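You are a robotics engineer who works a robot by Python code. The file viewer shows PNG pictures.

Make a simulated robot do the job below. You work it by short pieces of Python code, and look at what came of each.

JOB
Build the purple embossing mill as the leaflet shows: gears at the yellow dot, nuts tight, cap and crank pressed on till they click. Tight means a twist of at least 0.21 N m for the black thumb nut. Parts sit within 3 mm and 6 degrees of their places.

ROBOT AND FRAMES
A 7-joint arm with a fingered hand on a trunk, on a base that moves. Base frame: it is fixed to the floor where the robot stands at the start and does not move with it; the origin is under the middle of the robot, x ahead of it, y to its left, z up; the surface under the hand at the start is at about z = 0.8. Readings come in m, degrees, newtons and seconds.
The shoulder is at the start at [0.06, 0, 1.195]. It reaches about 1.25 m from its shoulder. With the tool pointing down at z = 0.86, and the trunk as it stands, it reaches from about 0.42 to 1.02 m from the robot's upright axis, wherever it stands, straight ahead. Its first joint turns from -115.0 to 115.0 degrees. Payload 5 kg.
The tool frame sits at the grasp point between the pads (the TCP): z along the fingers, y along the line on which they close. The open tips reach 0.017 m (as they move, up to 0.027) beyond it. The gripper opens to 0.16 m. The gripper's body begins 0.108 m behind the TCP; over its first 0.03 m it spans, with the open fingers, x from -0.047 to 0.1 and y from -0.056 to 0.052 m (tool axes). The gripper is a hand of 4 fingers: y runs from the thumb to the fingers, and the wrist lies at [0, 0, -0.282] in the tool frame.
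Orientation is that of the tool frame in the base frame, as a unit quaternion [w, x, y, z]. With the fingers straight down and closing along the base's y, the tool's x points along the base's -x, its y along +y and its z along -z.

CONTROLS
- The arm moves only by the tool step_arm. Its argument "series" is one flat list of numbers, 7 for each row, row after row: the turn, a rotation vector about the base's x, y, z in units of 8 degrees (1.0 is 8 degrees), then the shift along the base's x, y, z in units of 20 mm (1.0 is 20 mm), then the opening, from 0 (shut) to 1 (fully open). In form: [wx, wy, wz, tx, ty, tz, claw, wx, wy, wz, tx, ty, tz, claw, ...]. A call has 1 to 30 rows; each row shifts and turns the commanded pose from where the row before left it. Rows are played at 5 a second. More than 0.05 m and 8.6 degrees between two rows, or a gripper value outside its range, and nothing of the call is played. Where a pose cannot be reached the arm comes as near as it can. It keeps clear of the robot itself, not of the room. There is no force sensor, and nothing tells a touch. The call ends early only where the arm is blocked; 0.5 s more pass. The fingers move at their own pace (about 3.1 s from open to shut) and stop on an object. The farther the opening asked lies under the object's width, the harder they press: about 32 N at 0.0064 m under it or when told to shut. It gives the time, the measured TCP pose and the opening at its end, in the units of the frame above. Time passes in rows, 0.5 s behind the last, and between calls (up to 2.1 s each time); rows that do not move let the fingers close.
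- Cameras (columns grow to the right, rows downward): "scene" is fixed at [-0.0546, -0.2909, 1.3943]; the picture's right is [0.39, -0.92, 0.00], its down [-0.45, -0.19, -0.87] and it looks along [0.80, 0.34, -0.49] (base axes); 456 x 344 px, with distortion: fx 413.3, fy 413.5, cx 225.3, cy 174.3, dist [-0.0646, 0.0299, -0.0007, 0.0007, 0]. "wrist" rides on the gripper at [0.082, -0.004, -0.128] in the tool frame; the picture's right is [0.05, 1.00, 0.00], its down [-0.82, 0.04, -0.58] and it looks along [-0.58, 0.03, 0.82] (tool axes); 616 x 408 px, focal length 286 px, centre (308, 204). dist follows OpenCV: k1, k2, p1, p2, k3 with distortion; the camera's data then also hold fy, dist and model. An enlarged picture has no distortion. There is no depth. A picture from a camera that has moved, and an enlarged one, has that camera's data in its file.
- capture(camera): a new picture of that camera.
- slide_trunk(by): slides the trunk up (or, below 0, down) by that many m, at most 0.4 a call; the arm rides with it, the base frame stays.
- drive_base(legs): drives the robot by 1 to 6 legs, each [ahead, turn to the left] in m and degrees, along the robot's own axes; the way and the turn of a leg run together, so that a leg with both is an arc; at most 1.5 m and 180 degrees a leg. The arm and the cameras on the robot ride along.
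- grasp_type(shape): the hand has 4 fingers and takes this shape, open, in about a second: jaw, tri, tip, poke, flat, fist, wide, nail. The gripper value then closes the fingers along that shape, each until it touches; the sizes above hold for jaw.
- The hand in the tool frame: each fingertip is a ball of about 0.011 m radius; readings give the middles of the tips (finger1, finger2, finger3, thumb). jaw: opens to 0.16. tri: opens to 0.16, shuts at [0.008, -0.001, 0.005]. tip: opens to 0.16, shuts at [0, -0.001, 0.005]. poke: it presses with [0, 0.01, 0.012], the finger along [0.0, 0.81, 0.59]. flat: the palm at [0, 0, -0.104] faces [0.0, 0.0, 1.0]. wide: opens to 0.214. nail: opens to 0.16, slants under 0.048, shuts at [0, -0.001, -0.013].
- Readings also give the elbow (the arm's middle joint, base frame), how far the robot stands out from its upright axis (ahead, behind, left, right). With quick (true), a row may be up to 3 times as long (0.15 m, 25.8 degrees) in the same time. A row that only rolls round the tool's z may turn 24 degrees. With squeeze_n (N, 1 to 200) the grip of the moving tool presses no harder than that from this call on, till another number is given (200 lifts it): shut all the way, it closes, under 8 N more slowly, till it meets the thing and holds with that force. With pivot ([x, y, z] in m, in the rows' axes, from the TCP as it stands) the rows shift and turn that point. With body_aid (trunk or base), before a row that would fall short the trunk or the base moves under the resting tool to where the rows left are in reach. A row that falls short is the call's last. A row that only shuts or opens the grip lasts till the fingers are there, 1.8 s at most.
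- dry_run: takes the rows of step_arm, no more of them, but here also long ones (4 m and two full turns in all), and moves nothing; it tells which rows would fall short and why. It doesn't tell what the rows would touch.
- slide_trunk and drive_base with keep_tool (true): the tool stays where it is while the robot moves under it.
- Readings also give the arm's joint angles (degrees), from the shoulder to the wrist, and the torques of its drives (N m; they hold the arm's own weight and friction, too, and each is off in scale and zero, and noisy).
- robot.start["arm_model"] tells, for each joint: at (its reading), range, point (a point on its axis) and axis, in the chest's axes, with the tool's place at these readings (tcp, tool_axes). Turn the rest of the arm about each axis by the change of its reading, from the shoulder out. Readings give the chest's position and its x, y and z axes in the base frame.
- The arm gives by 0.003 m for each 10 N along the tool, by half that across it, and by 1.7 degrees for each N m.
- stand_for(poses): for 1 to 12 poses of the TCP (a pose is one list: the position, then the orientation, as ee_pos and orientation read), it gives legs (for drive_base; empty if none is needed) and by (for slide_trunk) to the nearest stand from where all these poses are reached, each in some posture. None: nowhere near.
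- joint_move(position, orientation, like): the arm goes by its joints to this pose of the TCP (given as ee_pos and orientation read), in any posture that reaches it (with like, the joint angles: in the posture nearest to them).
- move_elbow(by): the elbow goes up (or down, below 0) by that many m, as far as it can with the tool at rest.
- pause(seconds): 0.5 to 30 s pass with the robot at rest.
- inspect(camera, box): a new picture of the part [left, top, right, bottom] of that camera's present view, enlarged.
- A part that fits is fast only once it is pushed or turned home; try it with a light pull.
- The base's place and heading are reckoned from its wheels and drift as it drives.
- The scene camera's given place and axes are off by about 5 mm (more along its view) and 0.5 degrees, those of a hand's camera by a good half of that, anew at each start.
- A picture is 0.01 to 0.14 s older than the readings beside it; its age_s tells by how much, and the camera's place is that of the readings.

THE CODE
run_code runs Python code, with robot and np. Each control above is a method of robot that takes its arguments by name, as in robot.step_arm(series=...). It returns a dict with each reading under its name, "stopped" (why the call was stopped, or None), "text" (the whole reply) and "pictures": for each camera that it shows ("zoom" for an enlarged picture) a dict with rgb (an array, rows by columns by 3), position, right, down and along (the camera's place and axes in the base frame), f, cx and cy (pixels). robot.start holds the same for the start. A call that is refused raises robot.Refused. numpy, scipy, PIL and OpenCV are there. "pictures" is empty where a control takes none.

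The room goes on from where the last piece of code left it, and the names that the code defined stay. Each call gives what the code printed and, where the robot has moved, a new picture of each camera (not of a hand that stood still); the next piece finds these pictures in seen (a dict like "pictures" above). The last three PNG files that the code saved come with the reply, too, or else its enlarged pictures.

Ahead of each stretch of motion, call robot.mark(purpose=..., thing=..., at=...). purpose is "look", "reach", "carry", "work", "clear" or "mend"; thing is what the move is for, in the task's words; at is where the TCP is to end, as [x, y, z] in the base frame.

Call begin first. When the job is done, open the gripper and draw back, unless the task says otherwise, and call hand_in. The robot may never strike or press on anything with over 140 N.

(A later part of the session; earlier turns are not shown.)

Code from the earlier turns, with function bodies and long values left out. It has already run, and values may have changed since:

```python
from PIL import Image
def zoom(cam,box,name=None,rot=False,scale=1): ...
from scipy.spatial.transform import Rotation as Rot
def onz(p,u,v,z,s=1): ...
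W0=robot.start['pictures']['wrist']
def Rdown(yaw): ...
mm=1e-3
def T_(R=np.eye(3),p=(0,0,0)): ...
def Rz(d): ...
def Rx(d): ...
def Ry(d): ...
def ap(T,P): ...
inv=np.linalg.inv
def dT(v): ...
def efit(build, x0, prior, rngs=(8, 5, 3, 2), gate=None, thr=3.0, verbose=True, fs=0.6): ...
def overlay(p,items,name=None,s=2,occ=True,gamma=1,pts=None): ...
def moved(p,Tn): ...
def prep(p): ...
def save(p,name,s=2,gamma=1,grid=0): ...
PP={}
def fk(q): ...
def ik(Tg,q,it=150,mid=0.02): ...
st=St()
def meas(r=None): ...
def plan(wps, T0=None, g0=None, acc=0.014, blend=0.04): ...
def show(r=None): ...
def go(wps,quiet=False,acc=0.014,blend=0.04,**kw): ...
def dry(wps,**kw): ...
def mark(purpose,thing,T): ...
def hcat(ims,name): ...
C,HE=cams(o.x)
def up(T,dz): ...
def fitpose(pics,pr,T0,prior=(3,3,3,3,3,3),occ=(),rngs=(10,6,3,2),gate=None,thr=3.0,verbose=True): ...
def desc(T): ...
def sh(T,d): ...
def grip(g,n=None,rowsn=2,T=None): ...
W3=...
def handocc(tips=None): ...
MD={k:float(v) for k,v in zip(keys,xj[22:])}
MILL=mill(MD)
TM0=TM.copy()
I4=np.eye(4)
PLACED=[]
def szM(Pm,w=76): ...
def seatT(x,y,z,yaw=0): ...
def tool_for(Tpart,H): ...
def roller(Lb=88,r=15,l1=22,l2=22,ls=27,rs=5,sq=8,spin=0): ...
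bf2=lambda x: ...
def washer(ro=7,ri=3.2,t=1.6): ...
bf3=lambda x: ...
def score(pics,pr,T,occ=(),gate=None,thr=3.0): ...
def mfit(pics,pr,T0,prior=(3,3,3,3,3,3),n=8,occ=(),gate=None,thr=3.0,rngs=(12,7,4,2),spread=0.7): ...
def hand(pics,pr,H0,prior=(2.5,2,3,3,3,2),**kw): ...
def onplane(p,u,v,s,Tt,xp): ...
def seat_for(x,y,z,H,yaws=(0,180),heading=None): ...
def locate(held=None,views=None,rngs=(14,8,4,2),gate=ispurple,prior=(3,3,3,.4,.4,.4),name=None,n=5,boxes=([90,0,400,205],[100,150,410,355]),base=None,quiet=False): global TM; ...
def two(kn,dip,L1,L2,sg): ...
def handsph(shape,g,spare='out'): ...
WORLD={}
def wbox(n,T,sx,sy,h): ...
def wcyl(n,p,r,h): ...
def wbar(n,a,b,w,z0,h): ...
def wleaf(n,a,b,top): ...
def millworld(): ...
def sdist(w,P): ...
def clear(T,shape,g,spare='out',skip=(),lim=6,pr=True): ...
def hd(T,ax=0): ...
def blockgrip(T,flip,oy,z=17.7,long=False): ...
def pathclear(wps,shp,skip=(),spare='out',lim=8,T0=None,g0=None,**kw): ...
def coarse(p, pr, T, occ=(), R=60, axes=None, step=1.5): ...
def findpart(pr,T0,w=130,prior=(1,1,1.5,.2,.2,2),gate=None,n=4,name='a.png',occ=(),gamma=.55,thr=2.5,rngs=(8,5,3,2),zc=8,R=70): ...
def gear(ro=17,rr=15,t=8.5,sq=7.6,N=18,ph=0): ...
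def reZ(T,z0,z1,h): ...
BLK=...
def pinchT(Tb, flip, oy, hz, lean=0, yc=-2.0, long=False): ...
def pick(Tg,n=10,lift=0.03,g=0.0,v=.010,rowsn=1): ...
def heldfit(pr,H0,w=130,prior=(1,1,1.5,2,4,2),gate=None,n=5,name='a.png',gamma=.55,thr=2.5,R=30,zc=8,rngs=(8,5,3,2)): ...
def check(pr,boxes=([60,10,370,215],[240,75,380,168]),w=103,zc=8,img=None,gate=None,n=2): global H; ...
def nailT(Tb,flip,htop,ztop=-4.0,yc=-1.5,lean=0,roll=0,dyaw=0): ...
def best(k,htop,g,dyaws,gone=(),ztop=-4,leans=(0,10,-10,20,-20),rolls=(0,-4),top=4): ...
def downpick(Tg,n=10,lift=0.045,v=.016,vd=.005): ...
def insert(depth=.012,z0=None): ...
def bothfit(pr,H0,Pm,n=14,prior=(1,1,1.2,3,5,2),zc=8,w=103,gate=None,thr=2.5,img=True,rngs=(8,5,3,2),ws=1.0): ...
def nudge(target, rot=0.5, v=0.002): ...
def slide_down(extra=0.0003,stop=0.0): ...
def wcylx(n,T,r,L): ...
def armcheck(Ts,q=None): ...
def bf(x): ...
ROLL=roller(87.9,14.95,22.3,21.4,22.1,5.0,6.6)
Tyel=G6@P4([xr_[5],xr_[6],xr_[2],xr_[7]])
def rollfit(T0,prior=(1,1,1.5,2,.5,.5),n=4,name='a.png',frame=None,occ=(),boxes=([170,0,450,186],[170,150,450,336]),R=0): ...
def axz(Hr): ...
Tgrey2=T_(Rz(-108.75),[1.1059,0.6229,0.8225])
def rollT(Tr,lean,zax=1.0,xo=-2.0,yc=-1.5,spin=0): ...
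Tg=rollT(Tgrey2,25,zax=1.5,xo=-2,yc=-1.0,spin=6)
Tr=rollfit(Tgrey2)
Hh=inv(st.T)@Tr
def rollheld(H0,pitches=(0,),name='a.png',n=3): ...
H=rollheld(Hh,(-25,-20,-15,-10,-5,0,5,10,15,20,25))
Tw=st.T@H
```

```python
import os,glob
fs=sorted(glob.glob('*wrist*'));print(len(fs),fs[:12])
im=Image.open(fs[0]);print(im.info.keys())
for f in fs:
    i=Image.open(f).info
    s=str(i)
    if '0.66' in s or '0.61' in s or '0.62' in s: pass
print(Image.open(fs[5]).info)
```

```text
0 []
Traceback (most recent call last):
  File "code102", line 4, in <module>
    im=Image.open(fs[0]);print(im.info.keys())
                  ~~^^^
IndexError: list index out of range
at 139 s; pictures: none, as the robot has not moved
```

```python
q=moved(W0,W3['C']@HE)
for z in (0.1,0.2,0.3):
    P=np.array([onz(q,*u,z)[:2] for u in ((440,112),(480,107),(520,90),(550,62),(568,36))])-[.23,.045]
    print(z,np.hypot(*P.T).round(3),np.degrees(np.arctan2(P[:,1],P[:,0])).round())
Tch=T_(np.eye(3),[.232,.046,1.1945]);qn=np.array(st.r['joint angles'])
for nm,Tr_,dx in (('grey',Tgrey2,.08),('grey',Tgrey2,.10),('yel',Tyel,.12),('yel',Tyel,.14)):
    Tg=rollT(Tr_,0,zax=1.5,xo=1);Tch2=sh(Tch,[dx,0,0]);q_,e=ik(inv(Tch2)@Tg,qn);_,J=fk(q_);el=ap(Tch2,J[3][1]);wr=ap(Tch2,J[5][1]);P=wr+np.outer(np.linspace(0,1,30),el-wr)
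    print(nm,dx,q_.round(),round(e*1000,1),'mailer',round(sdist(WORLD['mailer'],P).min()*1000),'leg',round(np.hypot(.585-.23-dx,.365-.045),3),end='');clear(Tg,'nail',27,skip=('grey','yellow') if nm=='yel' else ('grey',),lim=20)
```

```text
0.1 [0.295 0.337 0.383 0.406 0.416] [ 70.  92. 110. 124. 134.]
0.2 [0.276 0.296 0.323 0.333 0.336] [ 61.  83. 103. 118. 129.]
0.3 [0.264 0.263 0.27  0.266 0.261] [ 51.  72.  93. 110. 122.]
grey 0.08 [-43.  78. -17.  37.  19.  66.  51.] 0.0 mailer 82 leg 0.422   [(0.3, 'yellow', 'finger'), (10.8, 'greyshaft', 'thumb'), (12.7, 'yellowshaft', 'finger'), (19.8, 'mat', 'thumb')]
grey 0.1 [-45.  75. -17.  44.  19.  63.  50.] 0.0 mailer 88 leg 0.409   [(0.3, 'yellow', 'finger'), (10.8, 'greyshaft', 'thumb'), (12.7, 'yellowshaft', 'finger'), (19.8, 'mat', 'thumb')]
yel 0.12 [-41.  79. -17.  36.  19.  67.  49.] 0.1 mailer 115 leg 0.397   [(9.4, 'greyshaft', 'thumb'), (11.6, 'yellowshaft', 'thumb')]
yel 0.14 [-43.  76. -17.  43.  19.  63.  49.] 0.0 mailer 122 leg 0.386   [(9.4, 'greyshaft', 'thumb'), (11.6, 'yellowshaft', 'thumb')]
at 139 s; pictures: none, as the robot has not moved
```

```python
mark('mend','grey roller',Tgrey2[:3,3])
go([(up(st.T,-.012),0,.005)],quiet=True);grip(0.027,rowsn=1)
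go([(up(st.T,.045),0.027,.015)],quiet=True)
before=meas()
r=robot.drive_base(legs=[[0.10,0]],keep_tool=True);print(r['text']);st.r=r;print(desc(before),desc(meas()),desc(st.T))
```

```text
t 141.6 stop None pos [1.1064, 0.6249, 0.8274] err mm [-0.7  1.   0.4] deg [-0.17 -0.08  0.11] grip 0.0276 
 q [-34.3, 71.5, -4.0, 53.8, 26.3, 33.9, 31.6] tq [1.51, -59.42, -2.51, -15.21, 0.33, -1.09, 0.25]
 tips [-0.0006, 0.0239, -0.0123] [-0.0003, -0.027, -0.0143]
t: 146.2
ee_pos: [1.1112, 0.6241, 0.873]
orientation: [-0.082, 0.786, 0.577, 0.204]
grip_width: 0.0276
shape: nail
fingertips: [[0.0296, 0.1189, -0.0104], [-0.0006, 0.0239, -0.0123], [-0.03, 0.1251, -0.0149], [-0.0003, -0.027, -0.0143]]
joint angles: [-37.3, 58.4, -1.5, 76.1, 27.0, 23.8, 31.1]
joint torques: [1.56, -55.41, -1.86, -13.56, 0.24, -1.01, 0.1]
elbow: [0.7534, 0.3128, 1.4189]
trunk travel left (down, up): [-0.55, 0.44]
robot x, y, heading: [0.3354, 0.0443, -0.2]
stands out: [0.907, 0.31, 0.626, 0.35]
chest position: [0.3338, 0.0469, 1.1952]
chest axes: [[1.0, -0.0074, -0.0002], [0.0074, 1.0, -0.0004], [0.0002, 0.0004, 1.0]]
p [1109.6  625.   873. ] rpy [173.25 -24.72  74.21] p [1111.2  624.1  873. ] rpy [173.27 -24.56  74.03] p [1107.15  623.92  871.96] rpy [173.38 -24.85  74.04]
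at 146 s; pictures: scene, wrist
```

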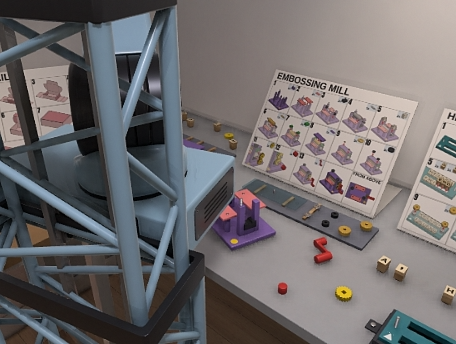

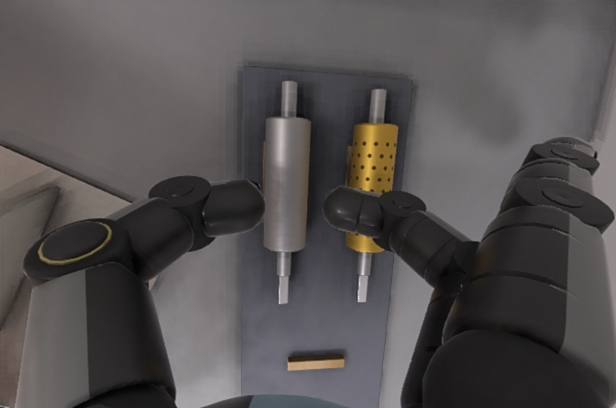

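```python
st.T=sh(st.T,[.002,0,0]);WORLD['chest']=(WORLD['chest'][0],sh(WORLD['chest'][1],[.1,0,0]),WORLD['chest'][2])
Tr=rollfit(T_(Rz(-109),Tgrey2[:3,3]),(2,2,1.5,3,.3,1.5),n=6,R=30,name=None);print(desc(Tr))
Tr=T_(Rz(hd(Tr)),Tr[:3,3])
Tg=rollT(Tr,0,zax=1.5,xo=1.5,yc=-1.2,spin=4);mark('reach','grey roller',Tg)
wp=[(up(Tg,.04),0.027,.035),(up(Tg,.014),0.027,.012)];r=dry(wp);armcheck([p[0] for p in plan(wp)]+[Tg])
if 'every row' in r['text']:
    go(wp,blend=.005);print(st.r['elbow']);Tr=rollfit(Tr,(2,2,1.5,3,.3,1),n=6,R=30,boxes=([170,20,450,206],[170,150,450,336]))
```

```text
score 0.71 p [1107.05  623.16  821.34] rpy [   3.01   -0.34 -108.41]
p [1107.05  623.16  821.34] rpy [   3.01   -0.34 -108.41]
8 rows: every row is in reach
fingertips at the last pose, as now bent (base frame): [[1.231, 0.612, 0.856], [1.131, 0.614, 0.851], [1.217, 0.554, 0.862], [1.083, 0.63, 0.85]]
forearm axis to leaflets mm 82 ik err 0.1 q [-48.  74. -19.  49.  17.  58.  51.]
t 148.2 stop None pos [1.1099, 0.6205, 0.8376] err mm [ 2.3 -0.9  0.7] deg [-0.37 -0.21  0.07] grip 0.0277 
 q [-47.6, 72.5, -18.6, 48.8, 16.4, 58.7, 51.7] tq [0.84, -61.35, -6.8, -15.18, 0.04, -0.67, 0.16]
[0.7372, 0.3942, 1.307]
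 score 0.61 p [1107.09  623.44  820.79] rpy [   2.21   -0.23 -108.54]
at 148 s; pictures: scene, wrist, a.png
```

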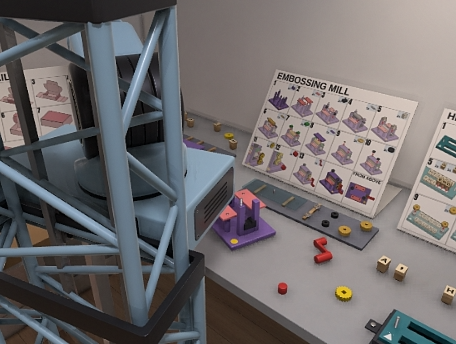

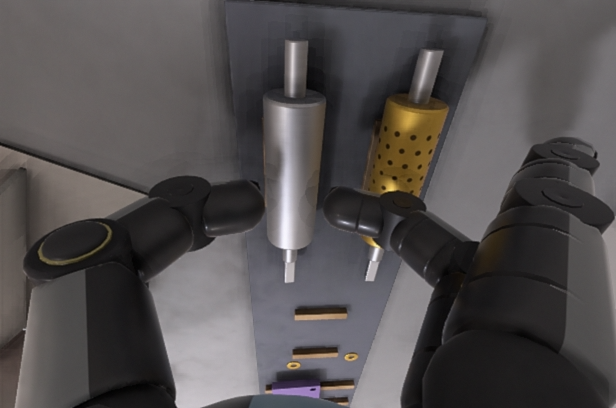

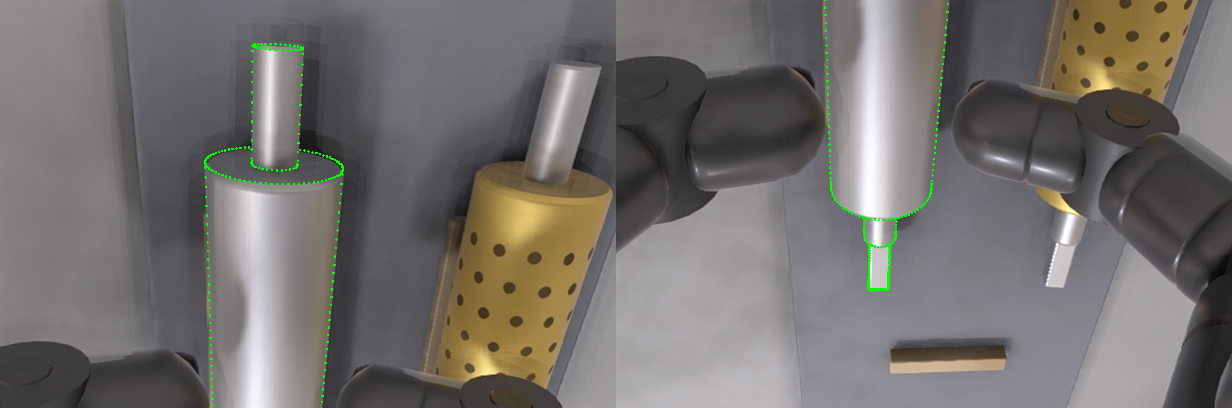

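```python
Tr=T_(Rz(hd(Tr)),Tr[:3,3]);Tg=rollT(Tr,0,zax=0.5,xo=1.0,yc=-1.2,spin=4)
go([(Tg,0.027,.005)])
Tr2=rollfit(Tr,(1,1,1.5,3,.3,.5),n=3,name=None,boxes=([170,20,450,206],[170,150,450,336]));Hh=inv(st.T)@Tr2;a=axz(Hh);print(a)
if a[0][2]<2.2:
    mark('carry','grey roller',ap(TM0,[0,0,.05]));pick(st.T,n=20,lift=.018,v=.008)
    H=rollheld(Hh,(-10,-5,0,5,10));H1=H
```

```text
t 149.3 stop None pos [1.1091, 0.6222, 0.8209] err mm [ 1.2  0.1 -0.5] deg [-0.28 -0.14  0.05] grip 0.0281 
 q [-47.5, 73.8, -18.4, 48.1, 16.4, 58.0, 51.9] tq [1.23, -58.47, -6.22, -13.86, -0.19, -0.6, 0.2]
 score 0.56 p [1107.53  623.3   820.76] rpy [   2.15   -0.27 -108.65]
(array([ 0.  , -0.74,  0.56]), np.float64(1.01), 0.28, -0.09)
t 151.2 stop None pos [1.1101, 0.622, 0.8396] err mm [ 2.2 -0.1  0.2] deg [-0.28 -0.14  0.21] grip 0.0195 
 q [-47.6, 72.4, -18.4, 48.5, 16.2, 58.9, 51.9] tq [1.75, -64.39, -6.47, -16.21, -0.11, -0.32, 0.14]
 tips [[0.0294, 0.1073, -0.0021], [0.0, 0.0193, -0.0129], [-0.0303, 0.1046, 0.0012], [-0.0006, -0.0243, -0.0131]]
 score 0.60 p [ 0.76 -1.12  0.37] rpy [178.53  -1.66 179.99]
(array([ 0.  , -1.12,  0.39]), np.float64(0.76), -1.66, 0.01)
at 151 s; pictures: scene, wrist, a.png
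```

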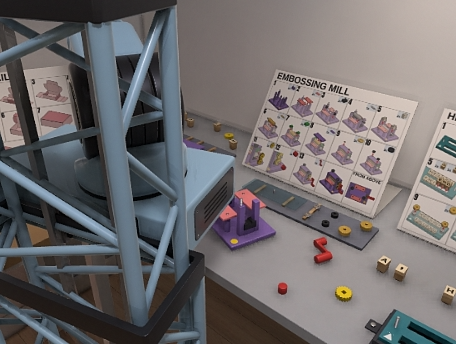

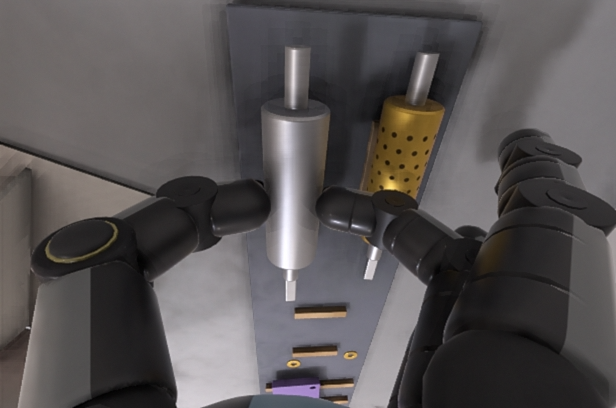

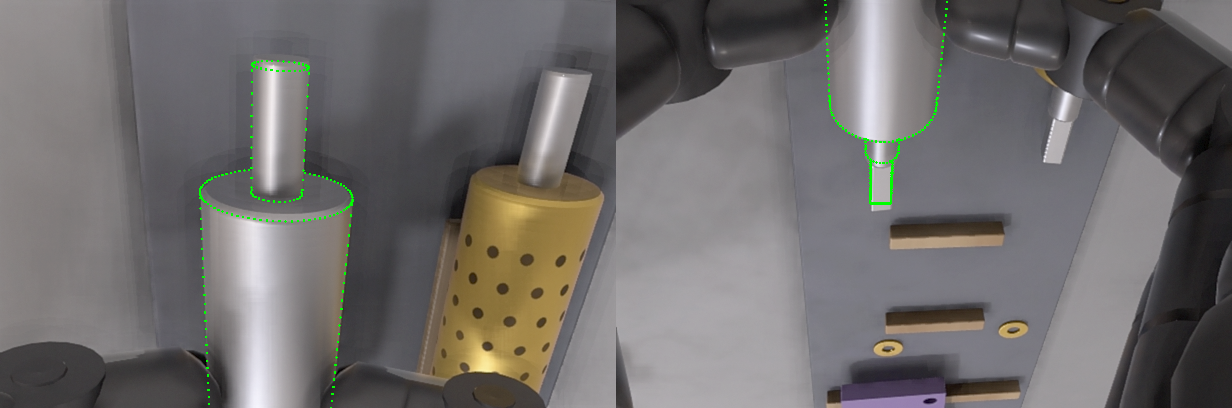

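```python
def rollheld(H0,pitches=(-3,0,3),name='a.png',n=4,dzs=(0,1.5)):
    pics=[moved(prep(zoom('wrist',b)),HE) for b in ([190,20,400,159],[190,190,400,329])];oc=[(handocc(),I4)];best=None
    for d in pitches:
      for dz in dzs:
        T0=T_(Ry(d),[0,0,dz*mm])@H0
        T=fitpose(pics,ROLL,T0,(2,1,2,3,3,1),oc,(10,6,3,2),None,2.5,False);s=score(pics,ROLL,T,oc,None,2.5)
        if best is None or s>best[0]: best=(s,T)
    T=mfit(pics,ROLL,best[1],(1,.5,1.5,3,2,.5),n=n,occ=oc,thr=2.5,rngs=(6,3,2))
    if name: hcat([overlay(p,[(ROLL,T)],s=1,gamma=.7) for p in pics],name)
    print(axz(T));return T
H1=rollheld(H,name=None)
st.r=robot.pause(seconds=1.5);show();print(st.r['fingertips'])
H=rollheld(H1)
```

```text
score 0.53 p [ 0.73 -1.12  0.47] rpy [178.6   -1.55 180.  ]
(array([ 0.  , -1.12,  0.49]), np.float64(0.73), -1.55, 0.0)
t 152.7 stop None pos [1.11, 0.622, 0.8394] err mm [ 2.1 -0.1  0. ] deg [-0.28 -0.14  0.21] grip 0.0189 
 q [-47.6, 72.5, -18.4, 48.5, 16.2, 59.0, 51.9] tq [1.08, -64.23, -6.46, -16.42, -0.03, -0.45, 0.15]
[[0.0306, 0.0996, 0.0033], [-0.0003, 0.0209, -0.0123], [-0.0293, 0.1051, 0.0], [-0.0006, -0.0243, -0.0131]]
 score 0.54 p [ 0.73 -0.89  0.62] rpy [178.54  -1.55 179.98]
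(array([ 0.  , -0.89,  0.64]), np.float64(0.73), -1.55, 0.02)
at 153 s; pictures: scene, wrist, a.png
```

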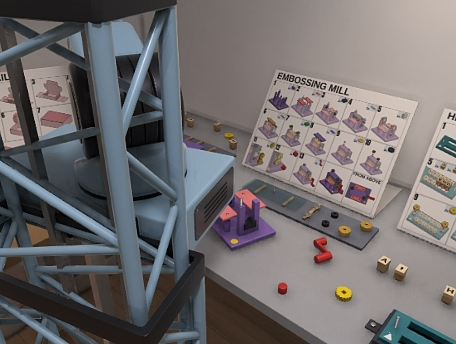

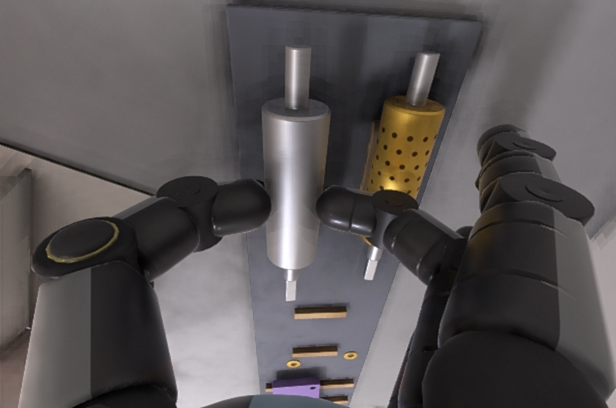

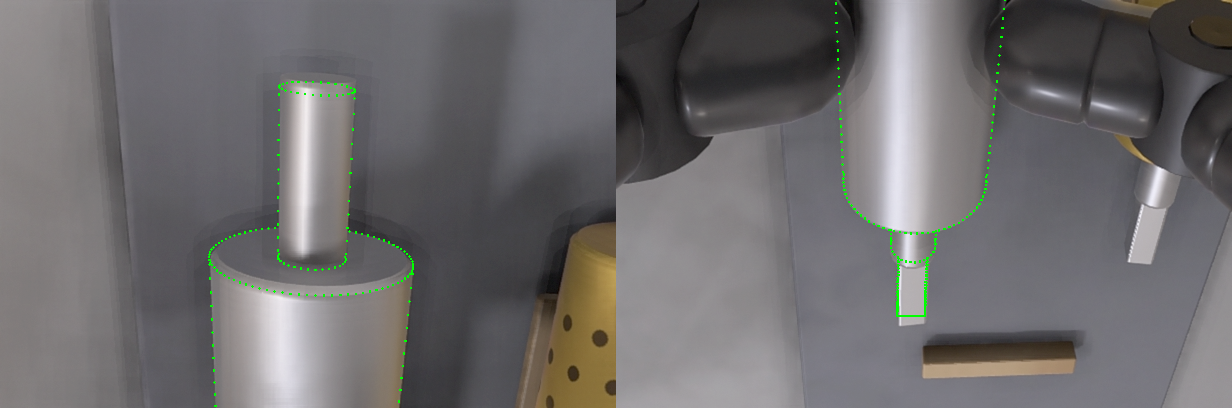

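```python
WORLD.pop('grey');TM=sh(TM0,[0,0,.0005]);PR=ROLL
ZL=MD['sill']+15.85-0.8
SEAT=seatT(0,0,ZL);Hn=T_(Rot.from_euler('xyz',[180,0,180],degrees=True).as_matrix(),H[:3,3])
Th=tool_for(seatT(0,0,135),Hn);print(desc(Th))
Tq=sh(Th,[.10,0,0])
wp=[(sh(st.T,[-.005,-.02,.07]),0,.025),(T_(Rdown(-24),[1.04,.40,.955]),0,.042),(T_(Rdown(-33),[.88,.12,.96]),0,.042),(Tq,0,.03)]
w=pathclear(wp,'nail',spare='both',blend=.08,lim=30,acc=.011);r=dry(wp);armcheck([p[0] for p in plan(wp,blend=.08)])
def drive(d):
    before=meas();r=robot.drive_base(legs=[[d,0]]);st.r=r;print(r['stopped'],r['t'],r['robot x, y, heading'],r['chest position'],r['grip_width'])
    st.T=sh(st.T,[d,0,0]);WORLD['chest']=(WORLD['chest'][0],sh(WORLD['chest'][1],[d,0,0]),WORLD['chest'][2]);show()
if 'every row' in r['text']:
    go(wp,blend=.08,acc=.011)
    if st.r['grip_width']>0.012: drive(-0.10)
```

```text
p [702.59  -1.67 946.3 ] rpy [180.     0.    52.43]
path clearance [(14.0, ('yellow', 'spare')), (17.9, ('greyshaft', 'thumb')), (24.5, ('yellowshaft', 'spare')), (28.7, ('mat', 'spare'))]
22 rows: every row is in reach
fingertips at the last pose, as now bent (base frame): [[0.902, -0.038, 0.945], [0.821, -0.014, 0.959], [0.87, -0.089, 0.948], [0.786, 0.013, 0.96]]
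forearm axis to leaflets mm 104 ik err 0.2 q [-13.  22. -21. 140.  22.  21.  10.]
t 157.8 stop None pos [0.8042, -0.0014, 0.9487] err mm [1.6 0.3 2.4] deg [-0.41 -0.2   0.13] grip 0.0189 
 q [-13.1, 21.6, -21.3, 139.8, 20.9, 21.0, 10.7] tq [0.4, -29.22, -4.12, -8.55, 0.0, -0.3, 0.18]
None 159.5 [0.2301, 0.0438, -0.2] [0.2316, 0.0477, 1.1941] 0.0179
t 159.5 stop None pos [0.7012, -0.0024, 0.9481] err mm [-1.4 -0.7  1.8] deg [-0.41 -0.2   0.03] grip 0.0179 
 q [-13.2, 21.6, -21.3, 139.8, 20.8, 21.0, 10.7] tq [0.94, -29.2, -4.13, -9.38, 0.1, -0.46, 0.2]
at 160 s; pictures: scene, wrist
```

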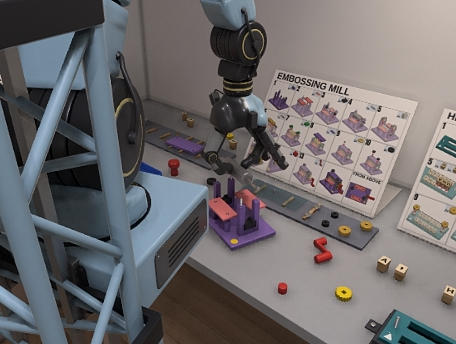

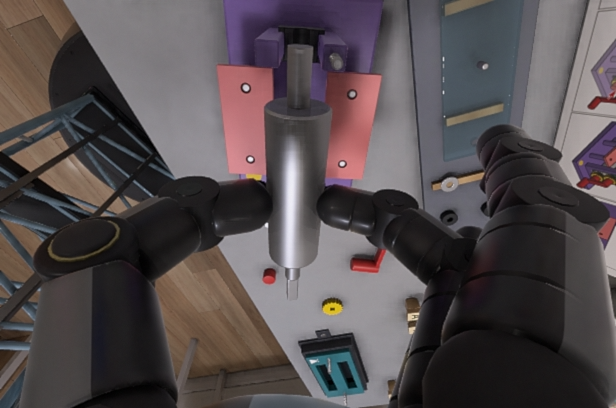

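```python
H=rollheld(H,name=None)
rel=locate((ROLL,H),boxes=([190,0,420,152],[190,50,420,202]),rngs=(24,14,8,4,2),n=8,name='a.png');print(desc(rel@H),desc(TM))
Ls=szM((10,0,135));Lw=[prep(zoom('wrist',b)) for b in ([190,20,400,159],[190,190,400,329])]
RD=[87.9,14.95,22.3,21.4,22.1,5.0,6.6]
def bf(x):
    pr=roller(*x[6:13]);Hx=H@dT(x[:6]);rl=rel@dT(np.r_[x[13:16],0,0,0]);oc=[(handocc(),rl)]
    return [(moved(p,rl@HE),pr,rl@Hx,oc) for p in Lw]+[(Ls,pr,rl@Hx,oc)]
x,sd=efit(bf,np.r_[np.zeros(6),RD,0,0,0],[2,2,2,5,2,1,1.5,.1,2,2,2,.2,.3,.4,.4,.4],rngs=(10,6,3,2),thr=2.5);print(x.round(2),sd.round(2))
B=bf(x);hcat([overlay(B[i][0],[B[i][1:3]],s=s,gamma=.6) for i,s in ((0,.8),(1,.8),(2,1.5))],'b.png');xr_=x
```

```text
score 0.54 p [ 0.4  -0.14  2.85] rpy [-179.12    0.87  179.86]
(array([ 0.  , -0.14,  2.84]), np.float64(0.4), 0.87, 0.14)
 locate score 0.47 dev [-1.15 -0.44  1.16] [-0.35 -0.01 -0.33] sd [0.1  0.12 0.26]
p [  1.48   0.32 131.62] rpy [ 1.23 -0.89  0.47] p [702.76   0.61 811.84] rpy [  -0.35    0.01 -127.9 ]
n [37, 57, 118] med|r| 0.37 inl 0.79
[-1.37  0.22  2.   -4.77  0.84  0.16 87.3  14.9  22.73 21.94 22.34  4.96  6.53 -0.02  0.28 -0.22] [0.19 0.04 0.28 1.09 0.11 0.03 0.24 0.05 0.12 0.21 0.23 0.05 0.08 0.37 0.21 0.34]
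at 160 s; pictures: a.png, b.png
```

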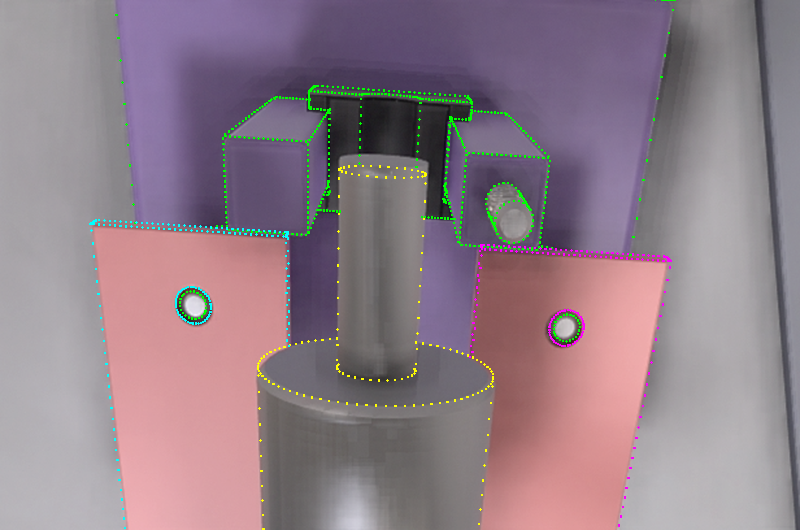

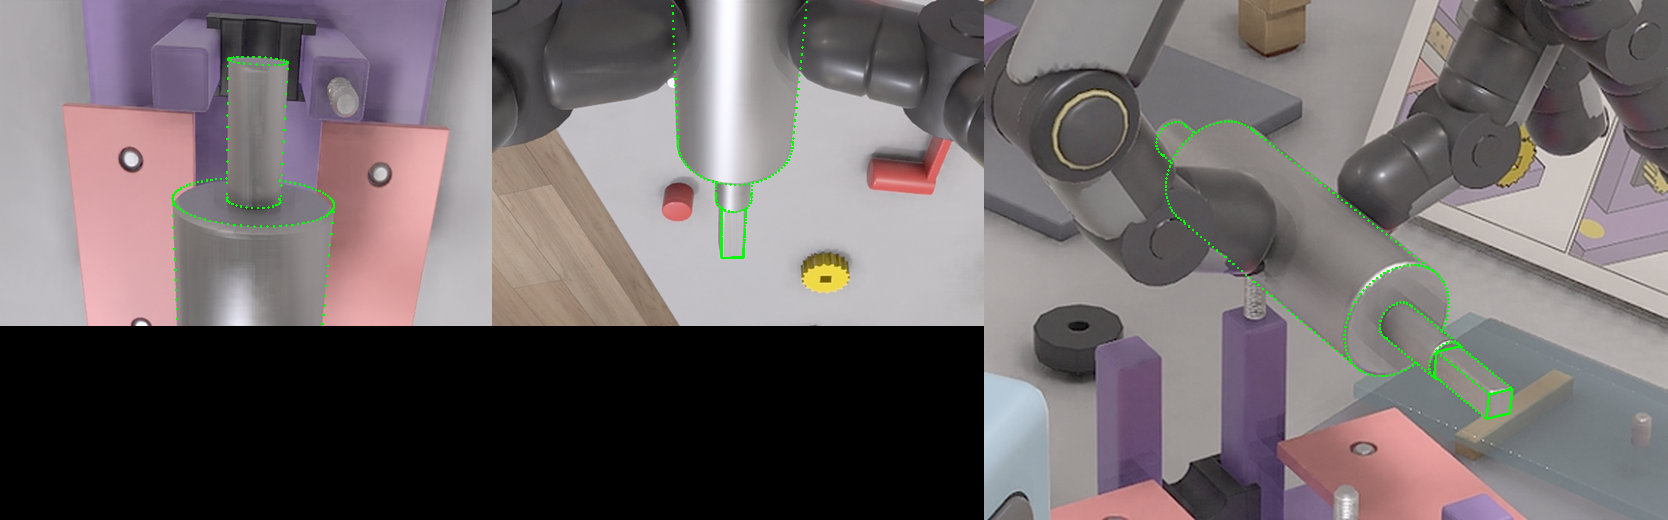

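```python
RD=[87.3,14.9,22.73,21.94,22.34,4.96,6.55];ROLL=roller(*RD);PR=ROLL
H=H@dT(xr_[:6]);print(desc(H),desc(rel@H))
def level(H):  # roller frame with its spin taken out (tool upright)
    x=H[:3,0];z=np.array([0,0,-1.]);z=z-x*(x@z);z/=np.linalg.norm(z);return T_(np.stack([x,np.cross(z,x),z],1),H[:3,3])
Hl=level(H)
go([(tool_for(seatT(0,0,75),Hl),0,.012),(tool_for(seatT(0,0,56),Hl),0,.006)],blend=.005)
def rollboth(H0,Pm,img='a.png'):
    rel=st.rel;Lw=[prep(zoom('wrist',b)) for b in ([190,20,400,159],[190,190,400,329])];Ls=szM(Pm)
    oc=[(handocc(),rel),(MILL,I4)]+[(p,T) for n_,p,T in PLACED];pics=[moved(p,rel@HE) for p in Lw]+[Ls]
    T=mfit(pics,ROLL,rel@H0,(1,.7,1.2,4,1,.5),n=5,occ=oc,thr=2.5,rngs=(8,5,3,2))
    if img: hcat([overlay(p,[(ROLL,T),(MILL,I4)],s=s,gamma=.6) for p,s in ((pics[0],1),(Ls,1.5))],img)
    return inv(rel)@T
rel=locate((ROLL,H),boxes=([130,0,470,225],[150,200,450,399]),n=4);H=rollboth(H,(25,0,55));print(desc(H))
```

```text
p [1.8  0.05 0.86] rpy [176.11   0.02 179.72] p [  0.08   0.49 133.61] rpy [-3.55 -0.04  0.61]
t 162.3 stop None pos [0.7, -0.0023, 0.8705] err mm [-1.9 -1.3  1.8] deg [-0.24  0.01  0.28] grip 0.0177 
 q [-2.7, 31.4, -9.8, 139.6, 28.1, 10.8, 4.0] tq [0.6, -33.91, -2.56, -5.67, 0.26, -0.47, 0.08]
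 locate score 0.45 dev [ 0.51 -0.9  -1.67] [ 0.09 -0.04 -0.14] sd [0.05 0.04 0.1 ]
 score 0.58 p [ 0.64 -0.93 56.57] rpy [-5.19  0.33  0.14]
p [0.64 0.02 1.96] rpy [174.89  -0.35 179.72]
at 162 s; pictures: scene, wrist, a.png
```

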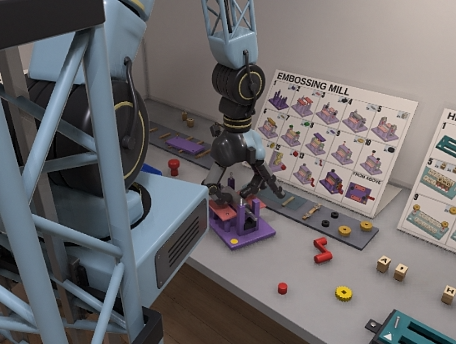

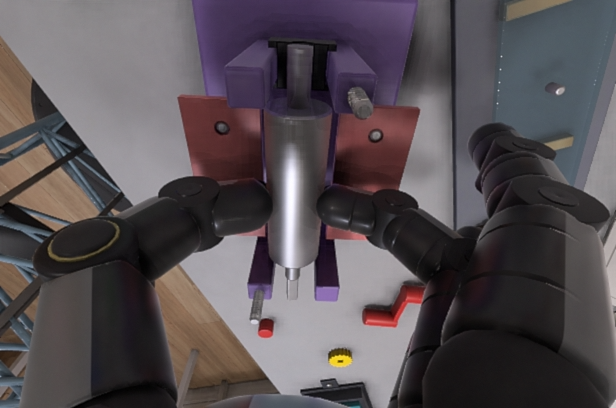

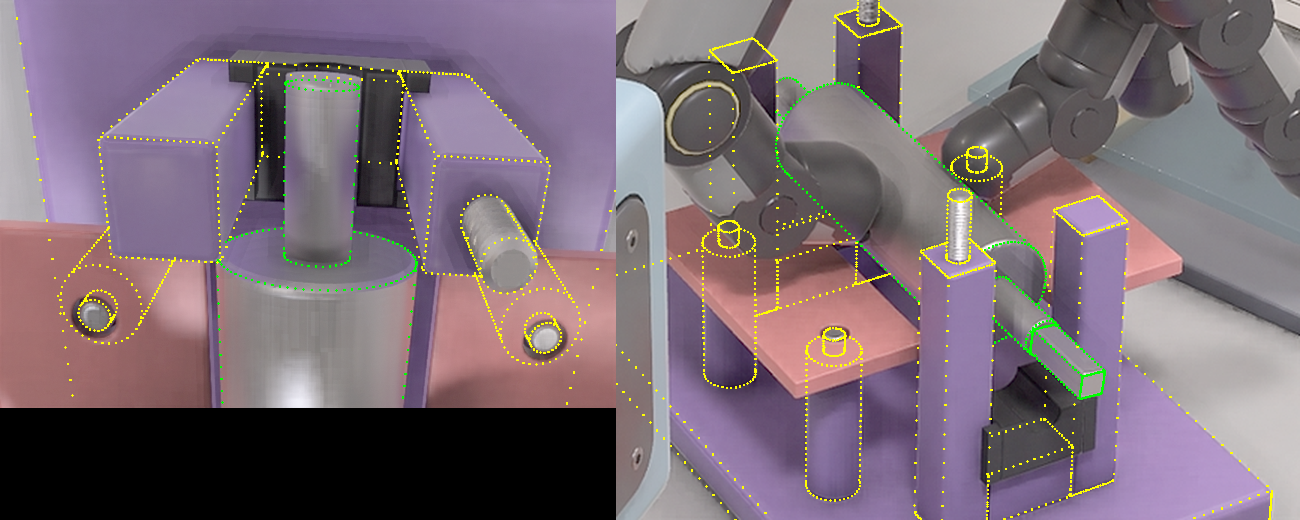

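```python
cur=rel@H
go([(sh(st.T,TM0[:3,:3]@np.array([-.0003,.0009,0.0493-rel[2,3]])),0,.003)])
rel=locate((ROLL,H),boxes=([130,0,470,225],[150,200,450,399]),n=3);H=rollboth(H,(25,0,50));print(desc(H),'tool',desc(rel))
```

```text
t 163.4 stop None pos [0.7023, -0.0024, 0.8604] err mm [-0.5 -1.1  0.9] deg [-0.29  0.11  0.28] grip 0.0177 
 q [-1.4, 32.8, -8.5, 139.3, 28.5, 9.6, 3.5] tq [1.13, -35.19, -2.9, -4.87, 0.04, -0.48, 0.2]
 locate score 0.48 dev [-0.47  0.84  0.79] [0.03 0.1  0.01] sd [0.05 0.04 0.08]
 score 0.59 p [ 1.14  0.83 46.7 ] rpy [-6.03  0.36  0.1 ]
p [0.31 0.01 1.82] rpy [174.09  -0.29 179.75] tool p [ 1.45  0.82 48.52] rpy [-179.88   -0.08  179.85]
at 163 s; pictures: scene, wrist, a.png
```

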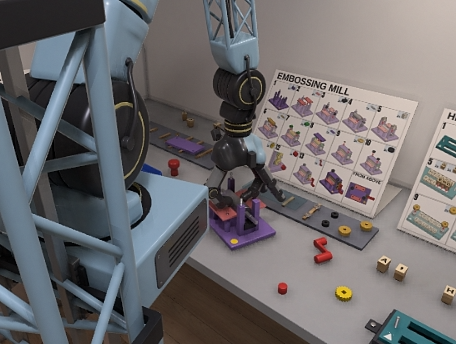

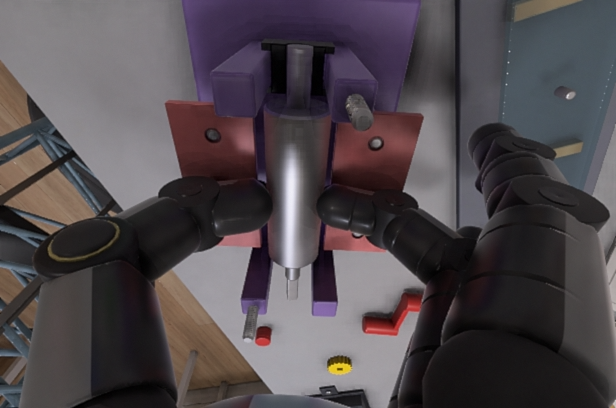

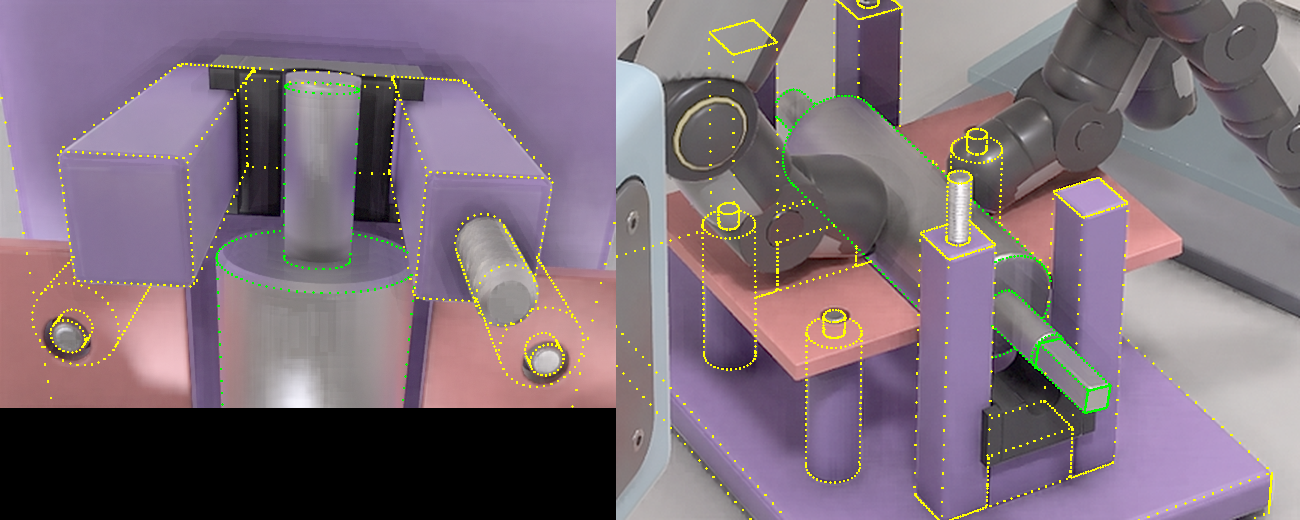

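```python
go([(sh(st.T,TM0[:3,:3]@np.array([-.0008,-.0007,0.0003])),0,.002)],quiet=True)
rel=locate((ROLL,H),boxes=([130,0,470,225],[150,200,450,399]),n=2);cur=rel@H;print(desc(cur))
if abs(cur[0,3])<.0012 and abs(cur[1,3])<.0015:
    grip(0.025,rowsn=1)
    Ls=szM((35,0,40));oc=[(handocc(),rel),(MILL,I4)]+[(p,T) for n_,p,T in PLACED]
    Lw=moved(prep(zoom('wrist',[190,0,400,139])),rel@HE)
    Tgr=mfit([Ls,Lw],ROLL,seatT(0,0,ZL),(1,.7,1,12,1,.5),n=8,occ=oc,thr=2.5,rngs=(8,5,3,2))
    hcat([overlay(p,[(ROLL,Tgr)]+oc[1:],s=s,gamma=.6) for p,s in ((Lw,1),(Ls,2))],'a.png')
```

```text
locate score 0.45 dev [ 0.35 -1.32 -0.3 ] [-0.03 -0.01  0.02] sd [0.06 0.04 0.09]
p [-0.01 -1.2  47.3 ] rpy [-6.    0.36  0.08]
t 165.2 stop None pos [0.7008, -0.0, 0.861] err mm [-1.9  0.2  1.2] deg [-0.24  0.01  0.28] grip 0.025 
 q [-1.6, 32.7, -8.4, 139.4, 28.6, 9.5, 3.6] tq [2.22, -32.54, -3.65, -4.62, 0.1, -0.48, 0.2]
 tips [0.0002, 0.0237, -0.0123] [-0.0001, -0.0256, -0.0138]
 score 0.65 p [-1.32  0.96 31.73] rpy [-21.56   0.77   0.68]
at 165 s; pictures: scene, wrist, a.png
```

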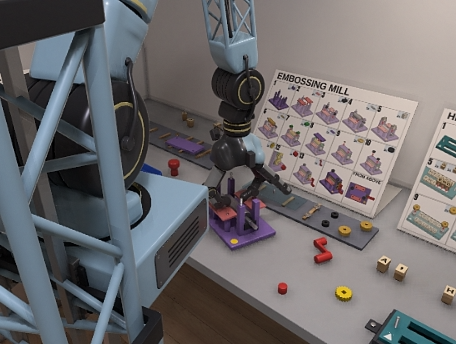

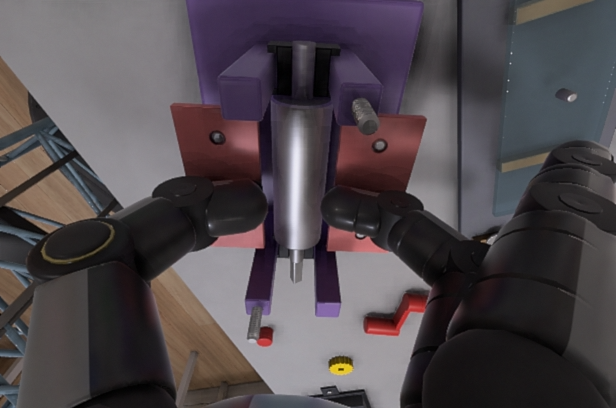

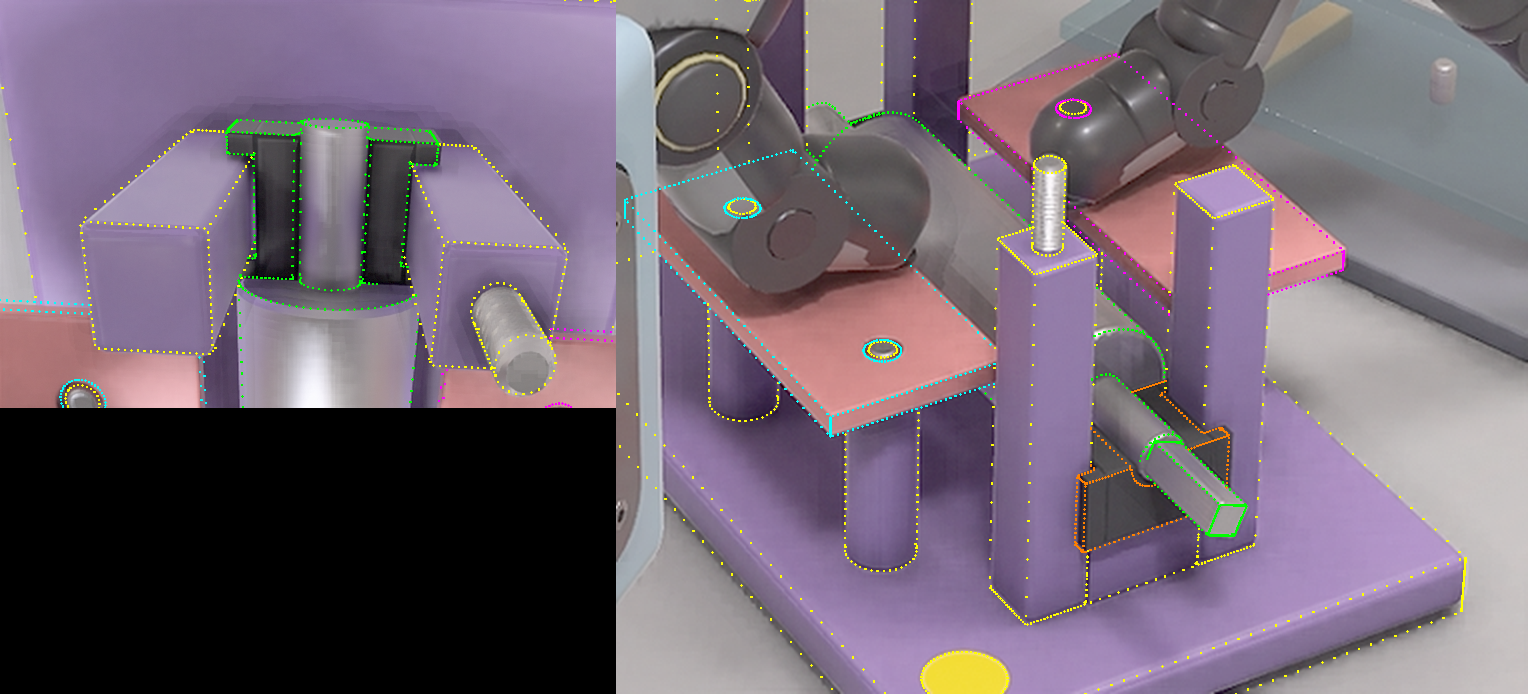

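```python
PLACED.append(('grey',ROLL,Tgr));wcylx('greyin',TM0@seatT(0,0,ZL),15,87.3);WORLD.pop('greyshaft')
WORLD['greyinshaft']=('c',TM0@seatT(-66.4,0,ZL)@T_(Ry(90)),np.array([5,77.2])*mm)
HW=30.9
Tb0=up(PP['white2'],.002);Tg=nailT(Tb0,0,HW,-4.5);print(hd(Tg,1));clear(Tg,'nail',20,'both',skip=('white2',),lim=12)
mark('reach','white block',Tg)
wp=[(up(st.T,.075),0.025,.03),(T_(Rdown(-80),[.675,.13,.955]),0.021,.046),(up(Tg,.07),0.020,.04),(up(Tg,.014),0.020,.015)]
w=pathclear(wp,'nail',blend=.03,skip=('white2','red1','red-1','greyin'));r=dry(wp)
if 'every row' in r['text'] and min(w.values(),default=9)>2:
    go(wp,blend=.03);Tb2=findpart(BLK['white'],Tb0,R=50,zc=18,gamma=.9)
    Ls=szM((35,0,40));oc=[(MILL,I4)]+[(p,T) for n_,p,T in PLACED[:-1]]
    Tgr=mfit([Ls],ROLL,Tgr,(.7,.5,.7,4,.7,.5),n=4,occ=oc,thr=2.5,rngs=(5,3,2));overlay(Ls,[(ROLL,Tgr)]+oc,'b.png',gamma=.6)
```

```text
-115.87475850833137
   []
path clearance []
17 rows: every row is in reach
fingertips at the last pose, as now bent (base frame): [[0.632, 0.076, 0.855], [0.648, 0.179, 0.853], [0.577, 0.101, 0.856], [0.67, 0.223, 0.855]]
t 169.1 stop None pos [0.6574, 0.2002, 0.8413] err mm [-2.1  0.5  1.9] deg [-0.31  0.19  0.11] grip 0.0211 
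 q [-38.3, 36.0, -16.2, 141.0, 64.6, 10.2, 76.1] tq [1.37, -32.25, -4.16, -3.79, 0.16, -0.56, 0.15]
 score 0.55 p [663.65 201.36 796.88] rpy [   0.08    0.35 -116.65]
 score 0.72 p [-0.81  1.19 31.45] rpy [-22.25   0.32   0.3 ]
at 169 s; pictures: scene, wrist, a.png, b.png
```

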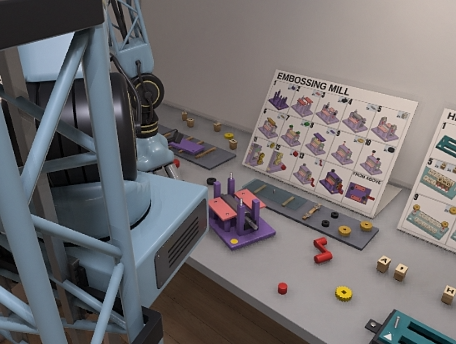

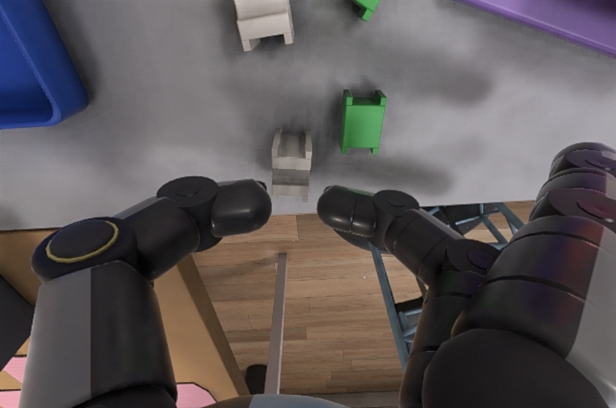

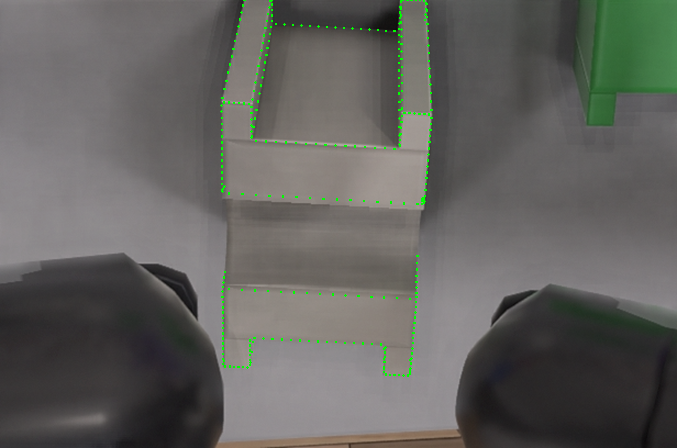

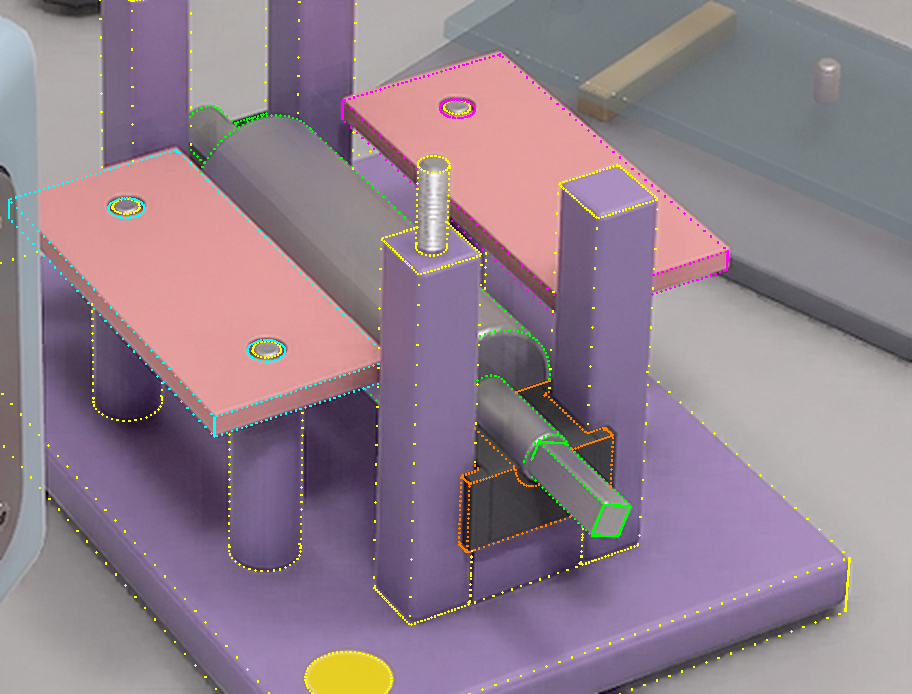

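```python
print(desc(st.T), st.g)
print(desc(Tb2))
print(WORLD.keys())
print({k:desc(v) for k,v in PP.items()})
```

```text
p [659.52 199.71 839.4 ] rpy [180.     0.   -25.87] 0.02
p [663.65 201.36 796.88] rpy [   0.08    0.35 -116.65]
dict_keys(['table', 'mat', 'mat2', 'glass', 'tray0', 'tray1', 'tray2', 'tray3', 'stE1', 'stF', 'stL', 'stE2', 'stN', 'stampR', 'stampR0', 'stickA', 'stick1', 'stick2', 'stickW', 'stickB', 'top', 'green1', 'green2', 'white1', 'white2', 'nut1', 'nut2', 'gear2', 'yellow', 'yellowshaft', 'leaflet', 'mailer', 'leafbase', 'wall', 'wallL', 'printer', 'chest', 'base', 'col11', 'post11', 'col1-1', 'post1-1', 'sill1', 'stud1', 'red1', 'col-11', 'post-11', 'col-1-1', 'post-1-1', 'sill-1', 'stud-1', 'red-1', 'greyin', 'greyinshaft'])
{'green2': 'p [666.04 156.29 797.  ] rpy [   0.      0.   -113.96]', 'green1': 'p [731.94 134.15 796.98] rpy [   0.05   -0.01 -142.07]', 'white2': 'p [660.18 201.06 797.  ] rpy [   0.      0.   -115.87]', 'white1': 'p [737.26 179.99 797.  ] rpy [   0.      0.   -104.37]', 'black1': 'p [709.01 232.15 797.  ] rpy [   0.      0.   -104.23]', 'redA': 'p [993.89 174.26 805.26] rpy [ -0.03  -0.05 -15.48]', 'top': 'p [1014.11  300.43  811.86] rpy [   0.      0.   -106.35]', 'redB': 'p [1090.59  478.42  809.  ] rpy [  0.     0.   -22.96]', 'grey': 'p [1106.31  625.6   818.78] rpy [   4.7     0.   -108.63]', 'yellow': 'p [1164.5   604.35  818.78] rpy [   3.89    0.   -108.2 ]', 'wash1': 'p [1036.27  383.63  804.5 ] rpy [0. 0. 0.]', 'wash2': 'p [1100.49  375.85  804.5 ] rpy [0. 0. 0.]', 'black2': 'p [1108.86  236.34  799.43] rpy [ -0.16  -0.01 -77.36]', 'nut1': 'p [859.67 133.84 797.  ] rpy [0. 0. 0.]', 'nut2': 'p [795.42 180.96 797.  ] rpy [0. 0. 0.]', 'gear2': 'p [1168.59  210.13  797.  ] rpy [0. 0. 0.]', 'white1c': 'p [737.26 179.99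 799.05] rpy [  -0.11    0.07 -104.37]', 'white2c': 'p [653.08 203.14 799.42] rpy [  -0.21   -0.34 -113.3 ]', 'green2c': 'p [666.04 156.29 799.28] rpy [   0.01    0.29 -113.96]'}
at 169 s; pictures: none, as the robot has not moved
```

```python
Tb2=findpart(BLK['white'],Tb2,zc=18,R=20,prior=(1,1,2.5,.2,.2,2))
save(st.w,'b.png',s=1.5)
```

```text
 score 0.58 p [663.61 201.46 796.63] rpy [   0.16    0.49 -116.71]
at 169 s; pictures: a.png, b.png
```

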